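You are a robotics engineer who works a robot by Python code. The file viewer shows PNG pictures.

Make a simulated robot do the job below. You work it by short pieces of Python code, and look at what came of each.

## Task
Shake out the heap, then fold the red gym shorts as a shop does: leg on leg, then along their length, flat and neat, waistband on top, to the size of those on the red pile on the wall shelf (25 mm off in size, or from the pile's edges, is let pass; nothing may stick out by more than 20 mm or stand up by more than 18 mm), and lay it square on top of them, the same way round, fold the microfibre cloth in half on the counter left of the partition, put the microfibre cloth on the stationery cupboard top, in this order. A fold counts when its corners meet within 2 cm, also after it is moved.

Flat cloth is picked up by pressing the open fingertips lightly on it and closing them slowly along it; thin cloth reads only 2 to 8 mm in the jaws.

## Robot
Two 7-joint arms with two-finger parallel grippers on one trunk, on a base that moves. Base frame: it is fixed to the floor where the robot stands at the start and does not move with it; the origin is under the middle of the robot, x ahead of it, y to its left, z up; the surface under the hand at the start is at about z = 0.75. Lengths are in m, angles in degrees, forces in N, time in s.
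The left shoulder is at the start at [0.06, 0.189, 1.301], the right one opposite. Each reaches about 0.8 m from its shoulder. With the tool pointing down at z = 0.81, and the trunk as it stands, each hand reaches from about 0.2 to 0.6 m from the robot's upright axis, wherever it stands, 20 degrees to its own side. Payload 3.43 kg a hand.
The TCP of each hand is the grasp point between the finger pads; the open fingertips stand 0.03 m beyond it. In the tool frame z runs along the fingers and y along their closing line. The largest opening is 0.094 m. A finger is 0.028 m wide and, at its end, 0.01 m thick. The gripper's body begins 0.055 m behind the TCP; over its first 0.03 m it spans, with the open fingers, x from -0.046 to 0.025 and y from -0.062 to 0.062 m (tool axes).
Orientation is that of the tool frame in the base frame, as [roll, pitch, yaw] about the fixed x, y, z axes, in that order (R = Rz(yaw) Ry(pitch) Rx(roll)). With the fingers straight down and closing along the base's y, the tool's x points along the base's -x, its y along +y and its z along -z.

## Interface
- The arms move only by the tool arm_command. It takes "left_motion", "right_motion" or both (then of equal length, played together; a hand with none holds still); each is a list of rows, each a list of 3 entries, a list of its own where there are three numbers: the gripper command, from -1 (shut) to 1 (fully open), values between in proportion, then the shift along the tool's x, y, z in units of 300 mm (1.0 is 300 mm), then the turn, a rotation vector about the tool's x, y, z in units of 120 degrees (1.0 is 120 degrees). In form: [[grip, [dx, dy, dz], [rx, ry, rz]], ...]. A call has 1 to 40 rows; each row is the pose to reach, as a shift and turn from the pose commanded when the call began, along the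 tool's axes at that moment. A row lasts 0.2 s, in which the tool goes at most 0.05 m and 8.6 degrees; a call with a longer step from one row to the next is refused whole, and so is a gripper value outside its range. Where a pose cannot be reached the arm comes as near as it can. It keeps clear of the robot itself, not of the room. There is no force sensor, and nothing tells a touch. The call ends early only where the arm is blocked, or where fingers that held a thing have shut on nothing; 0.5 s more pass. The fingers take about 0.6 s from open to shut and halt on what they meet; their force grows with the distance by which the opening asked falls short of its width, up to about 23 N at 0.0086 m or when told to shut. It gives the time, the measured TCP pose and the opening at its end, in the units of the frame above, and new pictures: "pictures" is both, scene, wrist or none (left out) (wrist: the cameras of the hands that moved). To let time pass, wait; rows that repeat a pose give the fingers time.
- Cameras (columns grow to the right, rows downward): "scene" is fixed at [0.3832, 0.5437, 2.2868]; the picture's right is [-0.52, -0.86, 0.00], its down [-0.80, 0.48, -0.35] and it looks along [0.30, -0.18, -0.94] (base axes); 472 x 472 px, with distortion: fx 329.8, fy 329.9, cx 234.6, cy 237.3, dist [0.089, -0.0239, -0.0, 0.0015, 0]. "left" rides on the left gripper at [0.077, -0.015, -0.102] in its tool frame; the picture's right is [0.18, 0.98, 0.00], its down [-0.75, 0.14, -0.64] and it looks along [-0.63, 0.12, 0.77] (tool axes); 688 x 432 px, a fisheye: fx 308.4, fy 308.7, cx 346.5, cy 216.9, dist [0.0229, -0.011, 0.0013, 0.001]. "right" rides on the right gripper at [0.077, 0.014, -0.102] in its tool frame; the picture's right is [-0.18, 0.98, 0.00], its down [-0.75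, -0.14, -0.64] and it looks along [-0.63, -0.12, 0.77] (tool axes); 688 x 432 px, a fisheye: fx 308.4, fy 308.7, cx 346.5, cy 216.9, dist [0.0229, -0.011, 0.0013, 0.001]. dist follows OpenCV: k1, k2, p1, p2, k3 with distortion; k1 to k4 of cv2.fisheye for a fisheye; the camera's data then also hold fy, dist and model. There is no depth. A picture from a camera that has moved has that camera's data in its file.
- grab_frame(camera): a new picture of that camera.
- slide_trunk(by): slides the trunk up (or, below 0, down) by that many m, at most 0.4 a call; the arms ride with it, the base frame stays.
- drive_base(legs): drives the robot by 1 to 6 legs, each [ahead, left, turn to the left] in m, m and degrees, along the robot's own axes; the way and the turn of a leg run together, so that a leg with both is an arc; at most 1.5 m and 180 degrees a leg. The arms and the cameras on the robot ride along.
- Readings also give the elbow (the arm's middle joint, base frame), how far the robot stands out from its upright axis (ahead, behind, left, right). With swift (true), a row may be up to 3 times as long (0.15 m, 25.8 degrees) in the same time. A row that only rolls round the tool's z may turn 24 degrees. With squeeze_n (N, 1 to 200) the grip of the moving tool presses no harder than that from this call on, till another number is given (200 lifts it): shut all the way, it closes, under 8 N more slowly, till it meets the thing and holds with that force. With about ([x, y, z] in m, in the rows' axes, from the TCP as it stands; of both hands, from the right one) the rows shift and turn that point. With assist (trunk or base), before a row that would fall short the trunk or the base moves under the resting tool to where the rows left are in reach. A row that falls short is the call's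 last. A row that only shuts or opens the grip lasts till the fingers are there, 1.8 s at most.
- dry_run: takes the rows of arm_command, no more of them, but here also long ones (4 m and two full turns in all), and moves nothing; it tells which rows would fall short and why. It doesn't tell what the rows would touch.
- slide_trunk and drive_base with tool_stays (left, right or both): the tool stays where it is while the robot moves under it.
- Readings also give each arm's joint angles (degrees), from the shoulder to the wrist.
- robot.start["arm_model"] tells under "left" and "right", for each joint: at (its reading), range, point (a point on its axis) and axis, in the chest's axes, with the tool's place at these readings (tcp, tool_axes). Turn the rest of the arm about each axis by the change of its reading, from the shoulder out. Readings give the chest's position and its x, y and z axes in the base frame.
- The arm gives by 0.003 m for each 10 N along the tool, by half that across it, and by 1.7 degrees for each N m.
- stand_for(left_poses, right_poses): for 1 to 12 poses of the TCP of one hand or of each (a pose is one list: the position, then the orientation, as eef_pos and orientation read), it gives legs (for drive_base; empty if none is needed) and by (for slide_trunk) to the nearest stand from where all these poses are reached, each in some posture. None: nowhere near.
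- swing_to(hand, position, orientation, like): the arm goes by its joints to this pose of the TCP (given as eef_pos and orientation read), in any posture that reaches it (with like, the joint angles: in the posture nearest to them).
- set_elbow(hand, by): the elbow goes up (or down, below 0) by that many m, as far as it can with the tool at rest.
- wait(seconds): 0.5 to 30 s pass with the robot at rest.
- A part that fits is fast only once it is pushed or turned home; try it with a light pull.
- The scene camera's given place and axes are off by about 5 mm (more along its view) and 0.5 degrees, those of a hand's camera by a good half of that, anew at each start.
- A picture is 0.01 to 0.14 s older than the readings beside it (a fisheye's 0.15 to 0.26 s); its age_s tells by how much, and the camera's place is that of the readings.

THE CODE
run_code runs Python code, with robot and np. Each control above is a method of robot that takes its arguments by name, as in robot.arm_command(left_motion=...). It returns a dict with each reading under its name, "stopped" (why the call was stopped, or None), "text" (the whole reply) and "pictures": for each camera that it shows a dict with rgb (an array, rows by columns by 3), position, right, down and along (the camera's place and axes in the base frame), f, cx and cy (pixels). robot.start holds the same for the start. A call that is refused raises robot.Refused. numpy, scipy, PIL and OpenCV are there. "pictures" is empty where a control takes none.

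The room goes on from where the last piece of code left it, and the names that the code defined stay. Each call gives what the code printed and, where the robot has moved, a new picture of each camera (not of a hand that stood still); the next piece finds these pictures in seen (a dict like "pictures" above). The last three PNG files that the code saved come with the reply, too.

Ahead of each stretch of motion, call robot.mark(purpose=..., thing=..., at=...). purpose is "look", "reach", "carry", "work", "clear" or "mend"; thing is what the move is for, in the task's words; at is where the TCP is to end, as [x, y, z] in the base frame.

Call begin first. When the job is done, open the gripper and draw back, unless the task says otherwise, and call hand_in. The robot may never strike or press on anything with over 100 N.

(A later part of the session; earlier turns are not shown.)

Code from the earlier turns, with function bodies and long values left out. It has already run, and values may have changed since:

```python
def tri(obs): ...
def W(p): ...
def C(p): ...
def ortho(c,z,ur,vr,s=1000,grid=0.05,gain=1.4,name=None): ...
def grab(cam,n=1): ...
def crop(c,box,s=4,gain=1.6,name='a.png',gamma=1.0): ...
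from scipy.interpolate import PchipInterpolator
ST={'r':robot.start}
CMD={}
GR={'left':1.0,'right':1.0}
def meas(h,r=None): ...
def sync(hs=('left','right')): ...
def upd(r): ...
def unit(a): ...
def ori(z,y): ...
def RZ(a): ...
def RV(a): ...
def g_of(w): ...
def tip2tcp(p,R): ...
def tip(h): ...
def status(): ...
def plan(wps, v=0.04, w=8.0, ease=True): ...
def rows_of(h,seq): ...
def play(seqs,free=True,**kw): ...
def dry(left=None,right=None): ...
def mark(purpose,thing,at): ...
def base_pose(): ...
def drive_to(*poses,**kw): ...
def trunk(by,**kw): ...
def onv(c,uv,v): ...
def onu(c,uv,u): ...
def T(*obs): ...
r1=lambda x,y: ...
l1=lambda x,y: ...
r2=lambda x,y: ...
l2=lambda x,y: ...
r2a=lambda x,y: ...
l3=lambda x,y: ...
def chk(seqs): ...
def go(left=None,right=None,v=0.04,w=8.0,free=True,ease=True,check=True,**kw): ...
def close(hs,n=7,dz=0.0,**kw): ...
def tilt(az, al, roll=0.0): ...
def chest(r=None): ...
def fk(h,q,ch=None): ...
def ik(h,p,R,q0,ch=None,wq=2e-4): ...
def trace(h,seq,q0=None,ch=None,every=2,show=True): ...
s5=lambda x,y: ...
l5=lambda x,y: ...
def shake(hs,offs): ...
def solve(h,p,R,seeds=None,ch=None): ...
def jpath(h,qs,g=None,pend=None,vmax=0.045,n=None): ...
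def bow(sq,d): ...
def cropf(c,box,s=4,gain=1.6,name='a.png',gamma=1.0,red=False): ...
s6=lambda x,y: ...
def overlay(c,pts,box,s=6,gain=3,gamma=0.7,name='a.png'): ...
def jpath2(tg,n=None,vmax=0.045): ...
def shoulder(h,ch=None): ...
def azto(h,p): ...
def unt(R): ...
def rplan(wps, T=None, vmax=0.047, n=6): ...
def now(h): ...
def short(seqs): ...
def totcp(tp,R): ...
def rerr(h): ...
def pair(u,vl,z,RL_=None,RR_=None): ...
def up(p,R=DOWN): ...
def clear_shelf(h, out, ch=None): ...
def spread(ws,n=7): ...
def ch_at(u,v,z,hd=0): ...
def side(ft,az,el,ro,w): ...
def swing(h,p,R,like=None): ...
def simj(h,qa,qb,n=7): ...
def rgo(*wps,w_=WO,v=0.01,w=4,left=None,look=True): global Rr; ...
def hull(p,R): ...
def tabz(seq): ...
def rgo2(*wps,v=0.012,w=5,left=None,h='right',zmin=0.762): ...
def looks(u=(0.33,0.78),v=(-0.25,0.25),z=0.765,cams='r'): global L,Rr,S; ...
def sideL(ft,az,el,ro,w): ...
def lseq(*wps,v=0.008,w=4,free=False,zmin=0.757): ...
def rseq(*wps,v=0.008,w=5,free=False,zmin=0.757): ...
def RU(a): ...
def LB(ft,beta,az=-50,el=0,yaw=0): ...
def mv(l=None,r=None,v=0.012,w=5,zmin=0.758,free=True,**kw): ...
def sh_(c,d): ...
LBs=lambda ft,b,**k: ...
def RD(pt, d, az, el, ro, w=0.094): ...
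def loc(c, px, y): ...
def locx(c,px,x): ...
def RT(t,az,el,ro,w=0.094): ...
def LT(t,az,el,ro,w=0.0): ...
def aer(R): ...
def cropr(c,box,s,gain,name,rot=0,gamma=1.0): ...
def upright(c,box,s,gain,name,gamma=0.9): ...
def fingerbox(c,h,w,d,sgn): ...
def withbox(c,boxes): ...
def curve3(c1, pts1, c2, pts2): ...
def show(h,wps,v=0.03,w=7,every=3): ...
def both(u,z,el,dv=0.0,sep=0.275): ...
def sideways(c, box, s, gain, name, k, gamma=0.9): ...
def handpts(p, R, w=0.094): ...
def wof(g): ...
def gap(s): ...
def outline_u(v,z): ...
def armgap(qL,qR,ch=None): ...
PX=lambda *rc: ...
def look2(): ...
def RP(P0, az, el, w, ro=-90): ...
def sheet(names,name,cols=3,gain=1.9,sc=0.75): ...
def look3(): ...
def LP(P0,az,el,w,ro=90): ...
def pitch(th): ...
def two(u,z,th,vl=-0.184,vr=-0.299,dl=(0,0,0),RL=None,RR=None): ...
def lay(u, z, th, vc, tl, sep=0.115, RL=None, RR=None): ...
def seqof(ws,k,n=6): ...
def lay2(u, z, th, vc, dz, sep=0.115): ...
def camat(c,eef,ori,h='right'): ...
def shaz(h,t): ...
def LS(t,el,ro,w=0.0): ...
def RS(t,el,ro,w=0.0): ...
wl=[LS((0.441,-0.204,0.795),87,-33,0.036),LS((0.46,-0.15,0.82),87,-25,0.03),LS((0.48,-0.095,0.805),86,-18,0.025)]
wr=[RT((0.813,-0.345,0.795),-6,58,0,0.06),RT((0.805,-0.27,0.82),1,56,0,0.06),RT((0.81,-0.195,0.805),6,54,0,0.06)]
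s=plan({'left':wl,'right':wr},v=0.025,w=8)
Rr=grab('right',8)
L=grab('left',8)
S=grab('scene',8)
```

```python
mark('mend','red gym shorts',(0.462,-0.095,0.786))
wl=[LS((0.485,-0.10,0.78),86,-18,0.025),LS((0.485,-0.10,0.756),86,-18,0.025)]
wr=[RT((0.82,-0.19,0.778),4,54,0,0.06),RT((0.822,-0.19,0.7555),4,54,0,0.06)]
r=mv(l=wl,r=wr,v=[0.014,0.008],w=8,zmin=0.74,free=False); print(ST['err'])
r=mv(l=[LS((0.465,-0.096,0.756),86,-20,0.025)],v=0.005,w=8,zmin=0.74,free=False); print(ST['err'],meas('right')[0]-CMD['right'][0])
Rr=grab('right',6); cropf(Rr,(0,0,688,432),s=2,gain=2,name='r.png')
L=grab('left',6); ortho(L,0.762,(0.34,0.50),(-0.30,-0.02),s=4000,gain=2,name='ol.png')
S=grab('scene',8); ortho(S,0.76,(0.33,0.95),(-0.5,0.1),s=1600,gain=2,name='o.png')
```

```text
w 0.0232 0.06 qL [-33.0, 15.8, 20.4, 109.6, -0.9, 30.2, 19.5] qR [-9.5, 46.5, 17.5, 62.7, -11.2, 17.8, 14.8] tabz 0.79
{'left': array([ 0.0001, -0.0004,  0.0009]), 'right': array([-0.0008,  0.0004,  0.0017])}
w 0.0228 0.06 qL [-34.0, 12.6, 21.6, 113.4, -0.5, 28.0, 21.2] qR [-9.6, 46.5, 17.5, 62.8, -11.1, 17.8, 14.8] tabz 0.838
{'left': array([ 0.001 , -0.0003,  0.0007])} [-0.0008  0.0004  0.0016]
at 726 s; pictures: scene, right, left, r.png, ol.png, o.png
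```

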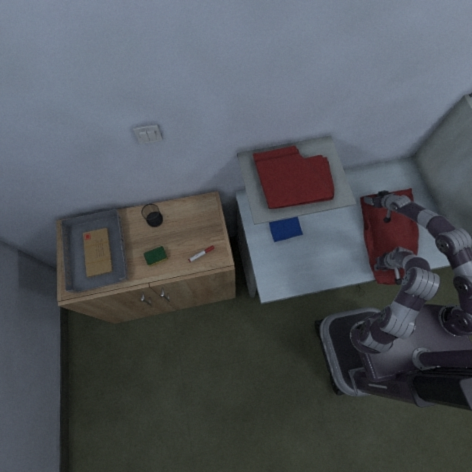

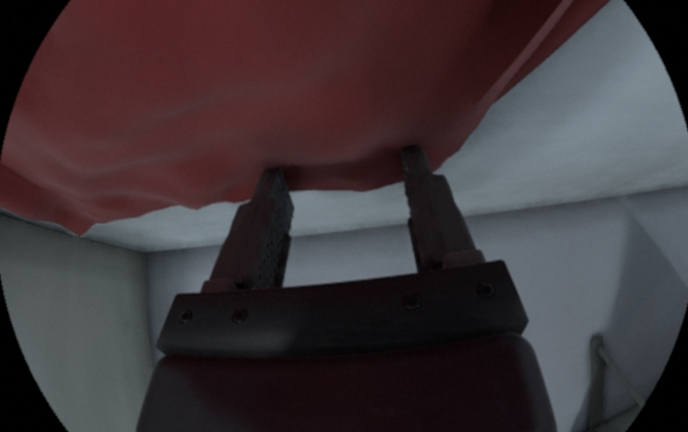

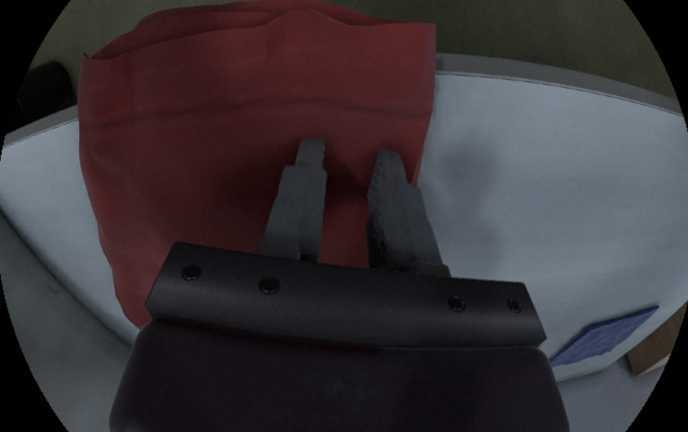

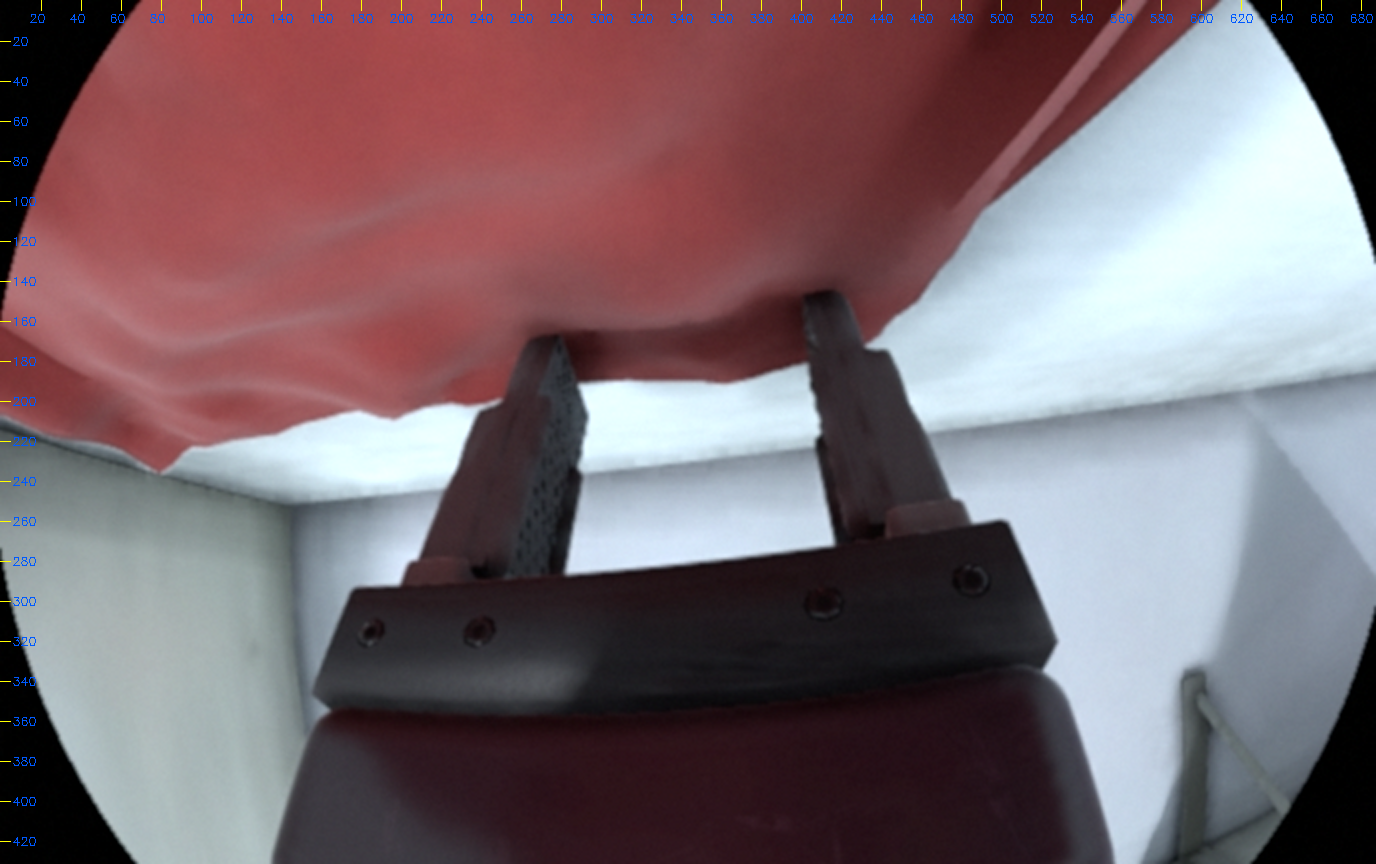

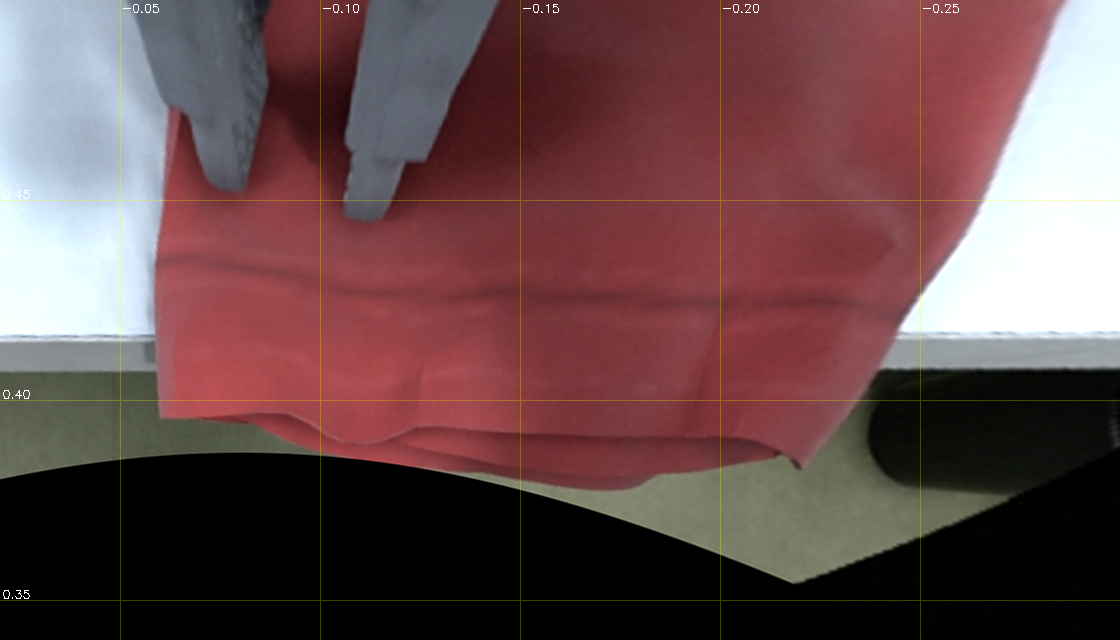

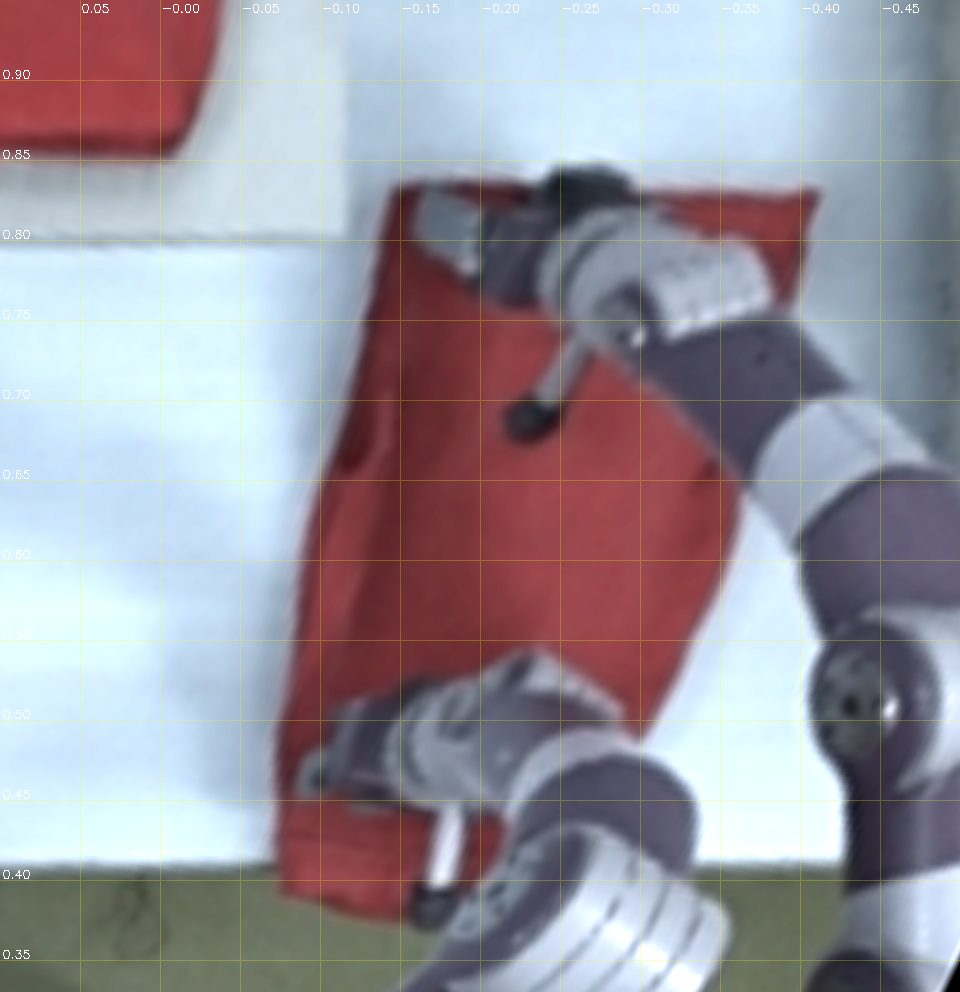

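```python
mark('work','red gym shorts',(0.45,-0.088,0.786))
def rot_about(h,c,a,d=(0,0,0)):
    p,R=CMD[h]; c=np.array([c[0],c[1],0]); return (c+RZ(a)@(p-c)+np.array(d),RZ(a)@R,GR[h])
wl=[rot_about('left',(0.38,-0.225),a) for a in (3,6)]; wr=[rot_about('right',(0.38,-0.225),a) for a in (3,6)]
s=plan({'left':wl,'right':wr},v=0.007,w=3); print(short(s)); trace('right',s['right'],every=4)
r=mv(l=wl,r=wr,v=0.007,w=3,zmin=0.74,free=False); print(ST['err'])
Rr=grab('right',6); cropf(Rr,(0,0,688,432),s=2,gain=2,name='r.png')
L=grab('left',6); ortho(L,0.762,(0.34,0.50),(-0.30,-0.02),s=4000,gain=2,name='ol.png')
S=grab('scene',8); ortho(S,0.76,(0.33,0.95),(-0.5,0.1),s=1600,gain=2,name='o.png')
```

```text
[]
0 [ -9.  47.  17.  62. -10.  17.  13.] err 0.000 0.0 elb [ 0.45 -0.24  1.08] wr [ 0.68 -0.2   0.95]
4 [-12.  48.  17.  62.  -6.  17.   8.] err 0.000 0.0 elb [ 0.45 -0.22  1.08] wr [ 0.68 -0.18  0.95]
6 [-13.  48.  17.  62.  -5.  17.   7.] err 0.000 0.0 elb [ 0.45 -0.22  1.08] wr [ 0.68 -0.17  0.95]
w 0.0251 0.06 qL [-34.6, 10.0, 22.6, 116.7, -1.5, 26.3, 28.2] qR [-13.1, 47.0, 17.0, 62.8, -6.9, 17.2, 9.0] tabz 0.79
{'left': array([ 0.001 , -0.0006,  0.0007]), 'right': array([-0.0011, -0.0004,  0.0014])}
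at 728 s; pictures: scene, right, left, r.png, ol.png, o.png
```

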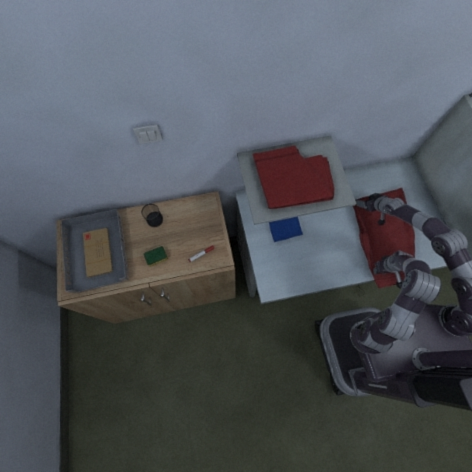

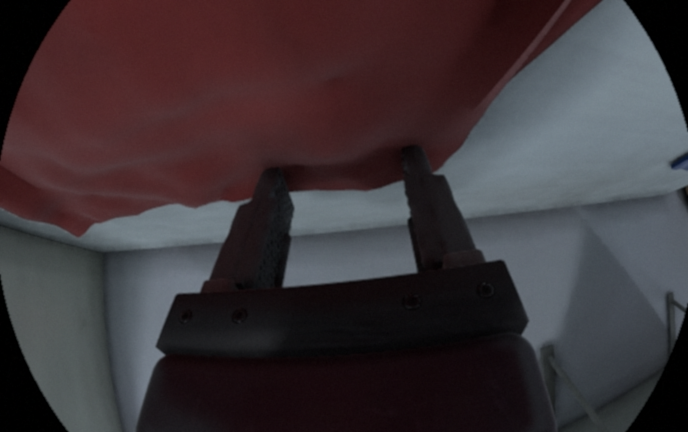

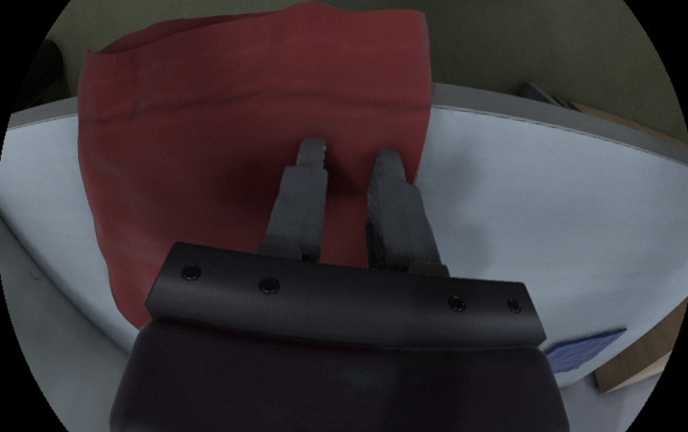

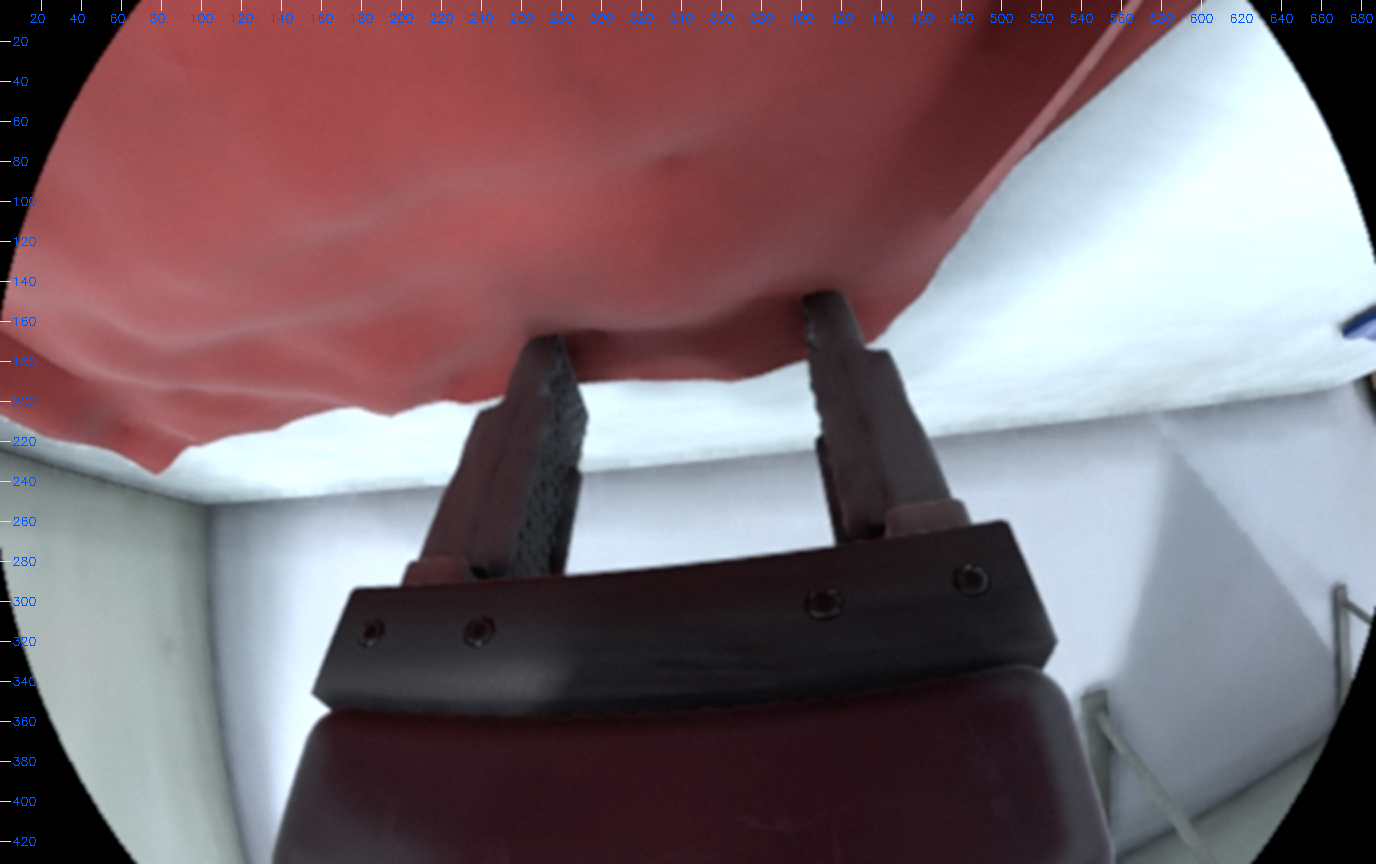

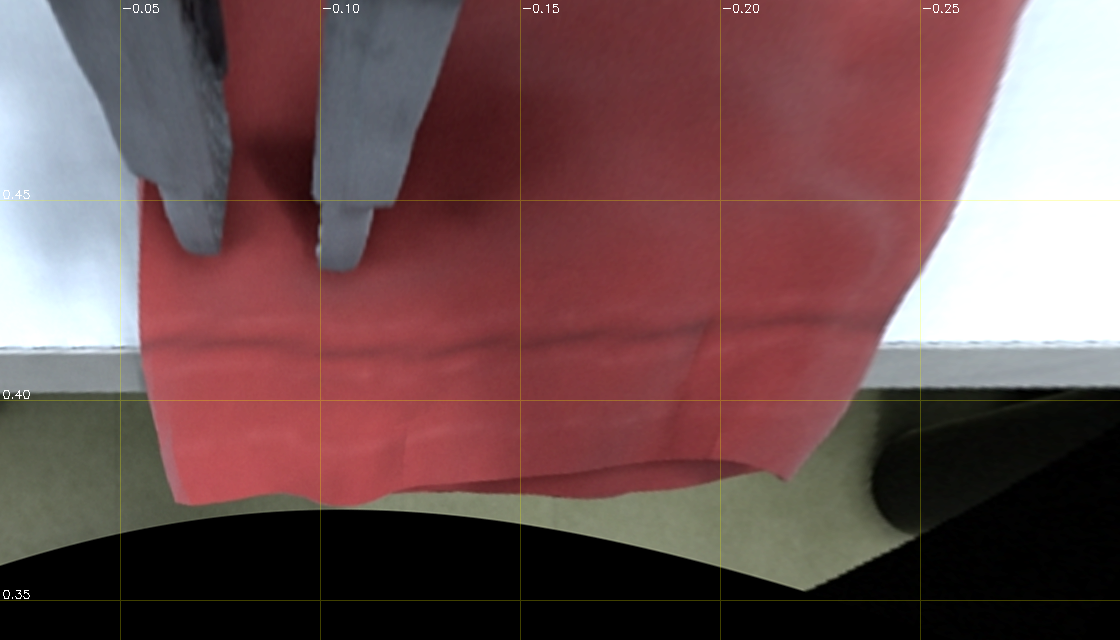

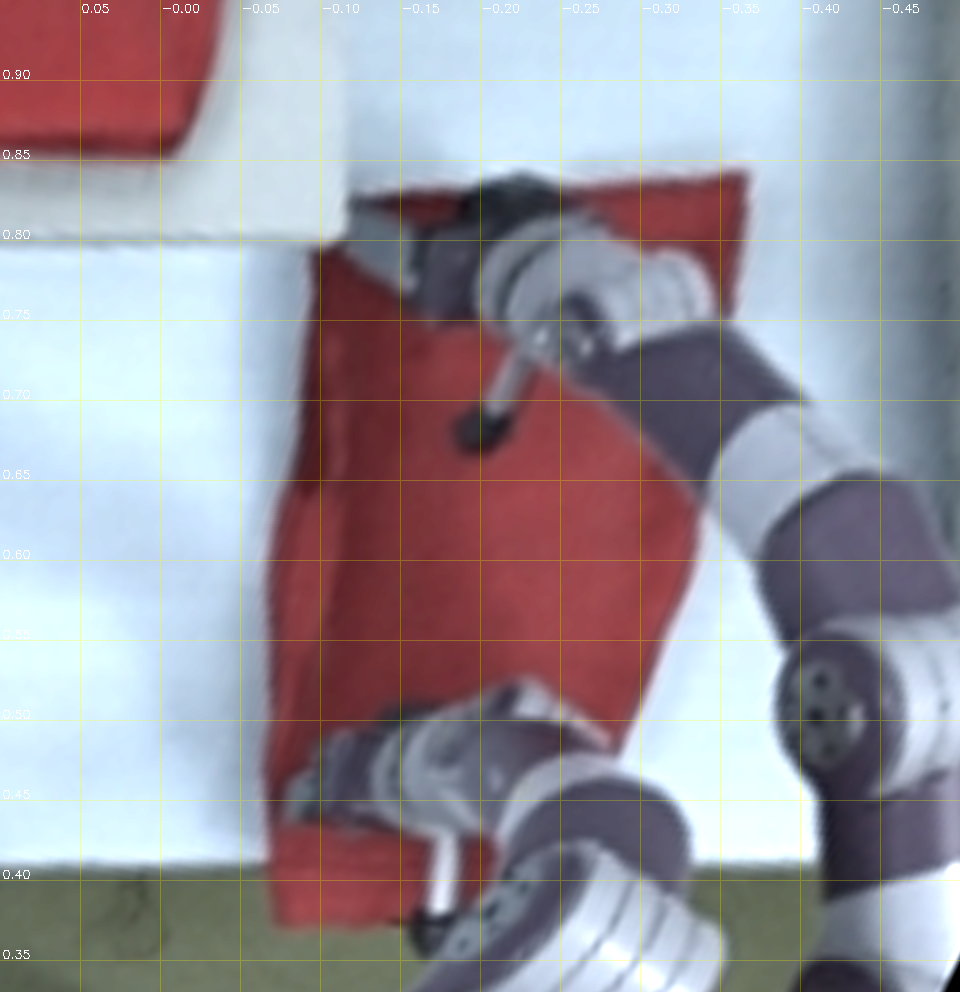

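```python
wl=[LS((0.455,-0.085,0.80),86,-18,0.025),LS((0.52,-0.055,0.87),58,25,0.04),LS((0.575,-0.03,0.885),35,60,0.05),LT((0.60,-0.01,0.885),-26,20,90,0.06)]
wr=[RT((0.809,-0.147,0.80),10,53,0,0.06),RS((0.75,-0.17,0.865),42,-20,0.06),RS((0.68,-0.185,0.885),30,-55,0.06),RT((0.60,-0.19,0.885),28,20,-90,0.06)]
s=plan({'left':wl,'right':wr},v=0.03,w=8); print(gap(s),short(s)); tl=trace('left',s['left'],every=3); tr=trace('right',s['right'],every=3)
```

```text
[0.148 0.14  0.136 0.131 0.122 0.116 0.114 0.11  0.107 0.093 0.088 0.089
 0.101 0.12  0.137 0.148 0.143 0.142] ['row 12, 13, 14, 15, 16, 17, 18 (row 12: joint 2, 5 at its end (1 is at the shoulder); short by 0.011 m and 8.0 degrees; another posture of the arm rea', 'row 12, 13, 14, 15, 16, 17, 18 (row 12: joint 2, 5 at its end (1 is at the shoulder); short by 0.017 m and 8.0 degrees; another posture of the arm rea']
0 [-34.   9.  22. 116.  -1.  29.  26.] err 0.000 0.0 elb [0.29 0.02 1.21] wr [ 0.44 -0.08  1.  ]
3 [-33.  -1.  18. 120.  -7.  30.  12.] err 0.000 0.0 elb [0.24 0.06 1.24] wr [ 0.42 -0.06  1.06]
6 [-25.  -8.  18. 126.  -5.  13. -17.] err 0.000 0.0 elb [0.22 0.08 1.24] wr [ 0.41 -0.01  1.07]
9 [ -22.  -16.   32.  124. -151.    6.  106.] err 0.000 0.1 elb [0.21 0.09 1.23] wr [0.4  0.01 1.04]
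12 [ -22.  -16.   38.  125. -162.   25.   98.] err 0.008 5.3 elb [0.22 0.08 1.22] wr [0.39 0.01 1.01]
15 [ -22.  -16.   45.  123. -162.   37.   82.] err 0.019 12.0 elb [0.24 0.07 1.21] wr [0.39 0.01 0.99]
17 [ -23.  -16.   47.  122. -162.   42.   76.] err 0.024 15.2 elb [0.24 0.07 1.21] wr [0.38 0.01 0.98]
0 [-13.  46.  16.  63.  -5.  18.   7.] err 0.000 0.0 elb [ 0.44 -0.22  1.09] wr [ 0.68 -0.17  0.96]
3 [-12.  33.  19.  74.  -7.  13.   1.] err 0.000 0.0 elb [ 0.41 -0.23  1.14] wr [ 0.64 -0.18  1.01]
6 [-11.  19.  26.  87. -14.   2.  -5.] err 0.000 0.0 elb [ 0.36 -0.24  1.17] wr [ 0.58 -0.2   1.02]
9 [-12.  11.  23. 106.   5. -16. -45.] err 0.000 0.0 elb [ 0.33 -0.25  1.2 ] wr [ 0.52 -0.21  1.01]
12 [ -9.   2.  29. 119.  -8. -33. -58.] err 0.000 0.0 elb [ 0.3  -0.26  1.21] wr [ 0.46 -0.24  0.99]
15 [ -1.  -3.  35. 126. -29. -49. -71.] err 0.000 0.0 elb [ 0.28 -0.28  1.21] wr [ 0.42 -0.28  0.97]
17 [  3.  -4.  36. 128. -37. -54. -78.] err 0.000 0.0 elb [ 0.28 -0.29  1.21] wr [ 0.41 -0.29  0.97]
at 728 s; pictures: scene
```

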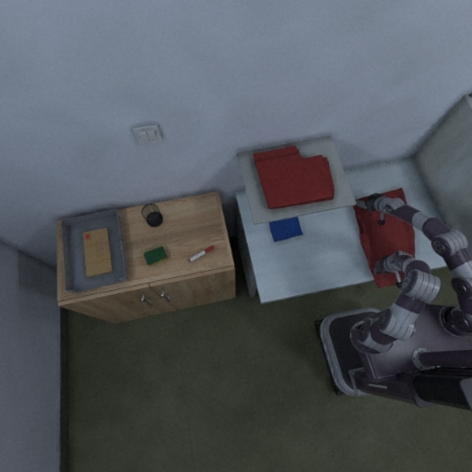

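```python
def inplane(h,keys,n=5):
    # keys: (tip,el,roll,w); the azimuth follows the arm's plane
    out=[]; F=LS if h=='left' else RS
    K=np.array([list(k[0])+list(k[1:]) for k in keys],float); t=np.arange(len(K)); P=PchipInterpolator(t,K)
    for x in np.linspace(0,len(K)-1,n*(len(K)-1)+1)[1:]:
        k=P(x); out.append(F(k[:3],k[3],k[4],k[5]))
    return out
print(aer(CMD['left'][1]),shaz('left',tip('left')),aer(CMD['right'][1]),shaz('right',tip('right')))
wl=inplane('left',[((0.451,-0.088,0.757),86,-25,0.025),((0.46,-0.085,0.80),84,-20,0.025),((0.53,-0.055,0.865),60,15,0.04),((0.59,-0.03,0.885),38,55,0.05),((0.62,-0.01,0.885),22,90,0.06)],n=3)
wr=inplane('right',[((0.809,-0.145,0.757),54,0,0.06),((0.807,-0.147,0.80),53,0,0.06),((0.75,-0.17,0.865),42,-20,0.06),((0.68,-0.185,0.885),30,-55,0.06),((0.62,-0.19,0.885),22,-90,0.06)],n=3)
s=plan({'left':wl,'right':wr},v=0.03,w=8); print(gap(s),short(s)); tl=trace('left',s['left'],every=2); tr=trace('right',s['right'],every=2); print(tabz(s['left']),tabz(s['right']))
```

```text
(np.float64(-27.8), np.float64(86.0), np.float64(-20.0)) -33.8921288186186 (np.float64(10.0), np.float64(54.0), np.float64(-0.0)) 11.902572771733773
[0.147 0.144 0.138 0.119 0.109 0.1   0.096 0.095 0.096 0.09  0.082 0.084
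 0.087 0.097 0.112 0.118 0.114] ['row 12, 13, 14, 15, 16, 17 (row 12: joint 2, 5 at its end (1 is at the shoulder); short by 0.011 m and 8.0 degrees; another posture of the arm reaches']
0 [-34.  10.  22. 116.  -1.  28.  26.] err 0.000 0.0 elb [0.29 0.02 1.21] wr [ 0.44 -0.08  1.  ]
2 [-32.   3.  18. 118.  -0.  32.  16.] err 0.000 0.0 elb [0.27 0.04 1.23] wr [ 0.44 -0.06  1.05]
4 [-27.  -3.  18. 121.  -0.  23.  -0.] err 0.000 0.0 elb [0.24 0.07 1.24] wr [ 0.43 -0.03  1.07]
6 [-23.  -6.  19. 124.  -2.  12. -15.] err 0.000 0.0 elb [0.23 0.08 1.24] wr [ 0.42 -0.01  1.07]
8 [-20. -12.  29. 121. -13.   2. -20.] err 0.000 0.0 elb [0.22 0.08 1.23] wr [0.42 0.01 1.06]
10 [-18. -11.  29. 124.   3. -11. -51.] err 0.000 0.0 elb [0.23 0.08 1.23] wr [0.41 0.02 1.04]
12 [-16. -10.  33. 124.   1. -24. -65.] err 0.000 0.0 elb [0.24 0.08 1.22] wr [0.41 0.03 1.01]
14 [-14.  -9.  38. 124.   0. -37. -81.] err 0.000 0.0 elb [0.26 0.08 1.21] wr [0.41 0.04 0.99]
16 [-14.  -8.  41. 123.   0. -44. -90.] err 0.000 0.0 elb [0.27 0.07 1.21] wr [0.41 0.04 0.97]
0 [-13.  46.  17.  64.  -2.  17.   3.] err 0.000 0.0 elb [ 0.44 -0.22  1.09] wr [ 0.67 -0.17  0.95]
2 [-12.  38.  17.  69.  -0.  17.  -1.] err 0.000 0.0 elb [ 0.42 -0.23  1.12] wr [ 0.66 -0.18  1.  ]
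4 [-12.  26.  22.  81.  -1.   8. -10.] err 0.000 0.0 elb [ 0.39 -0.24  1.16] wr [ 0.62 -0.19  1.02]
6 [-11.  19.  21.  93.   4.  -2. -25.] err 0.000 0.0 elb [ 0.36 -0.25  1.18] wr [ 0.57 -0.2   1.02]
8 [-11.  12.  25. 102.   1. -12. -36.] err 0.000 0.0 elb [ 0.33 -0.25  1.2 ] wr [ 0.53 -0.21  1.02]
10 [-11.   6.  29. 110.   1. -22. -50.] err 0.000 0.0 elb [ 0.31 -0.26  1.21] wr [ 0.49 -0.22  1.01]
12 [-11.   1.  32. 116.   1. -32. -65.] err 0.000 0.0 elb [ 0.29 -0.26  1.21] wr [ 0.46 -0.23  0.99]
14 [-12.  -4.  36. 122.   1. -41. -80.] err 0.000 0.0 elb [ 0.28 -0.26  1.21] wr [ 0.43 -0.23  0.98]
16 [-12.  -6.  38. 126.   0. -46. -90.] err 0.000 0.0 elb [ 0.27 -0.26  1.21] wr [ 0.41 -0.23  0.97]
0.845 0.797
at 728 s; pictures: scene
```

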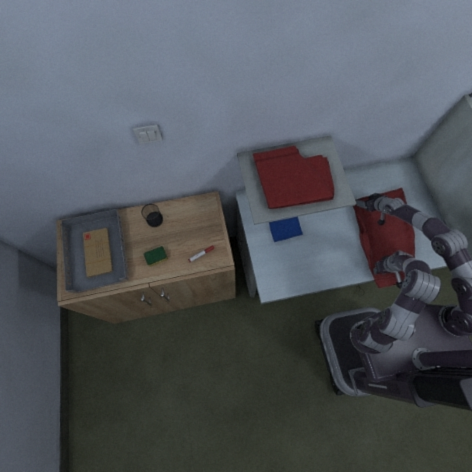

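```python
def radial(az,r,z,h='left'):
    p,hd=base_pose(); s=np.array([p[0],p[1],0])+RZ(hd)@np.array([0.058,0.189 if h=='left' else -0.189,0])
    return (s[0]+r*np.cos(np.radians(az)),s[1]+r*np.sin(np.radians(az)),z)
for az in (-18,-22):
    wl=inplane('left',[((0.451,-0.088,0.757),86,-25,0.025),((0.465,-0.08,0.805),84,-15,0.025),(radial(az,0.375,0.86),72,15,0.04),(radial(az,0.44,0.885),45,50,0.05),(radial(az,0.48,0.885),22,90,0.06)],n=3)
    s=plan({'left':wl,'right':wr},v=0.03,w=8); print(az,gap(s).min(),short(s))
    if not short(s): break
tl=trace('left',s['left'],every=2); print(clear_shelf('left',tl))
```

```text
-18 0.068 ['row 13, 14, 15, 16, 17, 18 (row 13: joint 2, 5 at its end (1 is at the shoulder); short by 0.003 m and 3.0 degrees; another posture of the arm reaches']
-22 0.05 ['row 12 (row 12: joint 2 at its end (1 is at the shoulder); short by 0.007 m and 9.0 degrees; another posture of the arm reaches the last pose; with as', 'row 10, 11, 12, 13, 14, 15, 16, 17 (row 10: joint 2, 5 at its end (1 is at the shoulder); short by 0.008 m and 4.0 degrees; another posture of the arm']
0 [-34.   9.  22. 116.  -1.  28.  26.] err 0.000 0.0 elb [0.29 0.02 1.21] wr [ 0.44 -0.08  1.  ]
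2 [-30.   4.  18. 116.  -0.  35.  11.] err 0.000 0.0 elb [0.27 0.05 1.23] wr [ 0.45 -0.06  1.05]
4 [-23.  -0.  16. 117.  -0.  32.  -9.] err 0.000 0.0 elb [0.25 0.07 1.24] wr [ 0.45 -0.02  1.08]
6 [-22.  -2.  17. 118.  -1.  23. -24.] err 0.000 0.0 elb [0.24 0.07 1.24] wr [ 0.45 -0.01  1.08]
8 [-22.  -4.  19. 120.  -1.   9. -36.] err 0.000 0.0 elb [0.24 0.07 1.24] wr [ 0.44 -0.01  1.07]
10 [-22.  -7.  26. 121.   4.  -5. -55.] err 0.000 0.0 elb [0.24 0.07 1.23] wr [ 0.43 -0.    1.05]
12 [-22.  -6.  30. 122.   1. -20. -67.] err 0.000 0.0 elb [0.25 0.07 1.22] wr [ 0.42 -0.    1.02]
14 [-22.  -4.  35. 121.   1. -35. -81.] err 0.000 0.0 elb [0.27 0.06 1.21] wr [ 0.42 -0.    0.99]
16 [-22.  -3.  38. 120.   0. -43. -90.] err 0.000 0.0 elb [0.28 0.05 1.2 ] wr [0.42 0.   0.97]
0.205
at 728 s; pictures: scene
```

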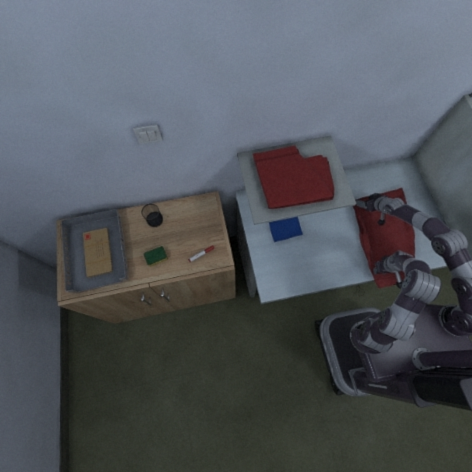

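```python
wl=inplane('left',[((0.451,-0.088,0.757),86,-25,0.025),((0.462,-0.083,0.80),85,-18,0.025),((0.49,-0.05,0.85),80,5,0.04),((0.51,-0.01,0.87),74,30,0.05),((0.52,0.02,0.875),70,50,0.06)],n=3)
s=plan({'left':wl,'right':wr},v=0.03,w=8); print(gap(s).min(),short(s))
assert not short(s)
mark('reach','red gym shorts',(0.37,-0.23,0.89))
r=mv(l=wl,r=wr,v=0.03,w=8,zmin=0.745)
r=drive_to((-0.10,-0.135,0)); status()
S=grab('scene',10); ortho(S,0.76,(0.33,0.95),(-0.5,0.1),s=1600,gain=2,name='o.png')
Rr=grab('right',6); cropf(Rr,(0,0,688,432),s=2,gain=2,name='r.png')
L=grab('left',6); cropf(L,(0,0,688,432),s=2,gain=1.8,name='l.png')
```

```text
0.086 ['row 10, 11, 12, 13, 14, 15 (row 10: joint 2, 5 at its end (1 is at the shoulder); short by 0.017 m and 9.0 degrees; another posture of the arm reaches']
Traceback (most recent call last):
  File "code330", line 3, in <module>
    assert not short(s)
           ^^^^^^^^^^^^
AssertionError
at 728 s; pictures: scene
```

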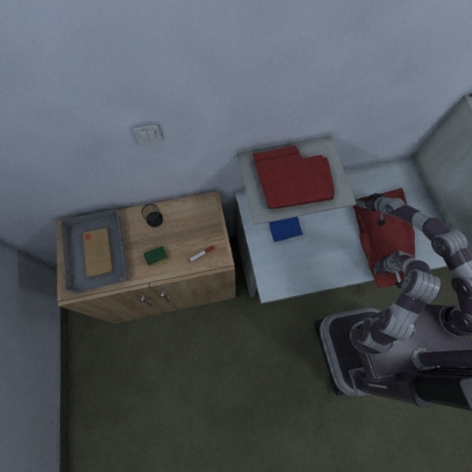

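```python
for h in ('left','right'):
    print(h,robot.dry_run(**{h+'_motion':rows_of(h,s[h])})['text'][:500])
trace('left',s['left'],every=3);
```

```text
left every row is in reach
right every row is in reach
0 [-34.  10.  22. 116.  -1.  28.  26.] err 0.000 0.0 elb [0.29 0.02 1.21] wr [ 0.44 -0.08  1.  ]
3 [-29.   3.  16. 116.  -0.  37.   7.] err 0.000 0.0 elb [0.26 0.05 1.23] wr [ 0.45 -0.05  1.06]
6 [-22.  -1.  15. 117.  -0.  37. -14.] err 0.000 0.0 elb [0.24 0.07 1.24] wr [ 0.45 -0.02  1.09]
9 [-18.  -4.  15. 119.  -0.  34. -30.] err 0.000 0.0 elb [0.23 0.08 1.24] wr [0.45 0.01 1.1 ]
12 [-14.  -6.  15. 121.  -0.  31. -44.] err 0.000 0.0 elb [0.22 0.09 1.24] wr [0.44 0.03 1.1 ]
14 [-13.  -7.  15. 122.  -0.  30. -50.] err 0.000 0.0 elb [0.22 0.09 1.24] wr [0.44 0.04 1.1 ]
at 728 s; pictures: scene
```

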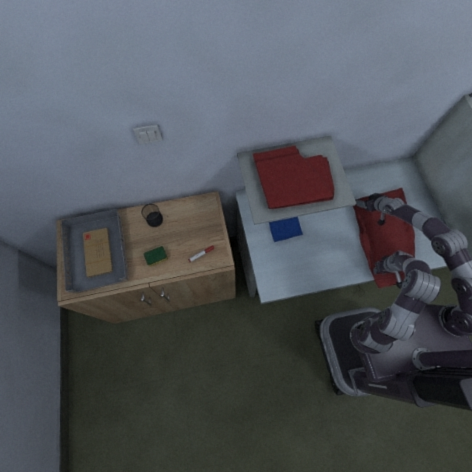

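```python
wr=inplane('right',[((0.809,-0.145,0.757),54,0,0.06),((0.805,-0.147,0.80),55,0,0.06),((0.73,-0.18,0.86),62,-10,0.06),((0.64,-0.22,0.88),68,-30,0.06),((0.57,-0.24,0.885),70,-50,0.06)],n=3)
s=plan({'left':wl,'right':wr},v=0.03,w=8); print(gap(s).min(),short(s)); trace('right',s['right'],every=3)
assert not short(s)
mark('reach','red gym shorts',(0.35,-0.28,0.91))
r=mv(l=wl,r=wr,v=0.03,w=8,zmin=0.745)
r=drive_to((-0.10,-0.135,0)); status()
S=grab('scene',10); ortho(S,0.76,(0.33,0.95),(-0.5,0.1),s=1600,gain=2,name='o.png')
Rr=grab('right',6); cropf(Rr,(0,0,688,432),s=2,gain=2,name='r.png')
L=grab('left',6); cropf(L,(0,0,688,432),s=2,gain=1.8,name='l.png')
```

```text
0.107 []
0 [-13.  46.  17.  64.  -2.  17.   3.] err 0.000 0.0 elb [ 0.44 -0.22  1.09] wr [ 0.67 -0.17  0.95]
3 [-11.  33.  15.  72.  -0.  28.  -4.] err 0.000 0.0 elb [ 0.4  -0.24  1.15] wr [ 0.65 -0.19  1.04]
6 [ -9.  16.  17.  89.  -0.  34. -21.] err 0.000 0.0 elb [ 0.34 -0.26  1.2 ] wr [ 0.58 -0.22  1.09]
9 [ -6.  -1.  20. 106.  -0.  35. -47.] err 0.000 0.0 elb [ 0.26 -0.27  1.23] wr [ 0.5  -0.25  1.11]
10 [ -6.  -3.  20. 108.  -0.  34. -50.] err 0.000 0.0 elb [ 0.25 -0.27  1.24] wr [ 0.49 -0.25  1.11]
w 0.0608 0.06 qL [-12.7, -7.3, 15.8, 121.9, -0.5, 29.5, -49.3] qR [-6.5, -3.3, 20.7, 107.8, -0.4, 35.1, -49.0] tabz 0.799
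t 732.5 stopped None base [-0.0961 -0.1379] 0.1 chest z 0.9351
  left tcp [ 0.2939 -0.0201  0.9029] tip [ 0.3039 -0.0222  0.8747] z [ 0.34 -0.07 -0.94] y [0.84 0.47 0.26] w 0.0608 err [0. 0. 0.] 
      q [-12.7, -7.3, 15.8, 121.9, -0.5, 29.5, -49.3] elb [0.002 0.045 1.245]
  right tcp [ 0.3449 -0.2826  0.9144] tip [ 0.355  -0.2816  0.8862] z [ 0.34  0.03 -0.94] y [-0.78  0.57 -0.26] w 0.06 err [0. 0. 0.] 
      q [-6.5, -3.3, 20.7, 107.8, -0.4, 35.1, -48.9] elb [ 0.036 -0.316  1.235]
at 733 s; pictures: scene, right, left, o.png, r.png, l.png
```

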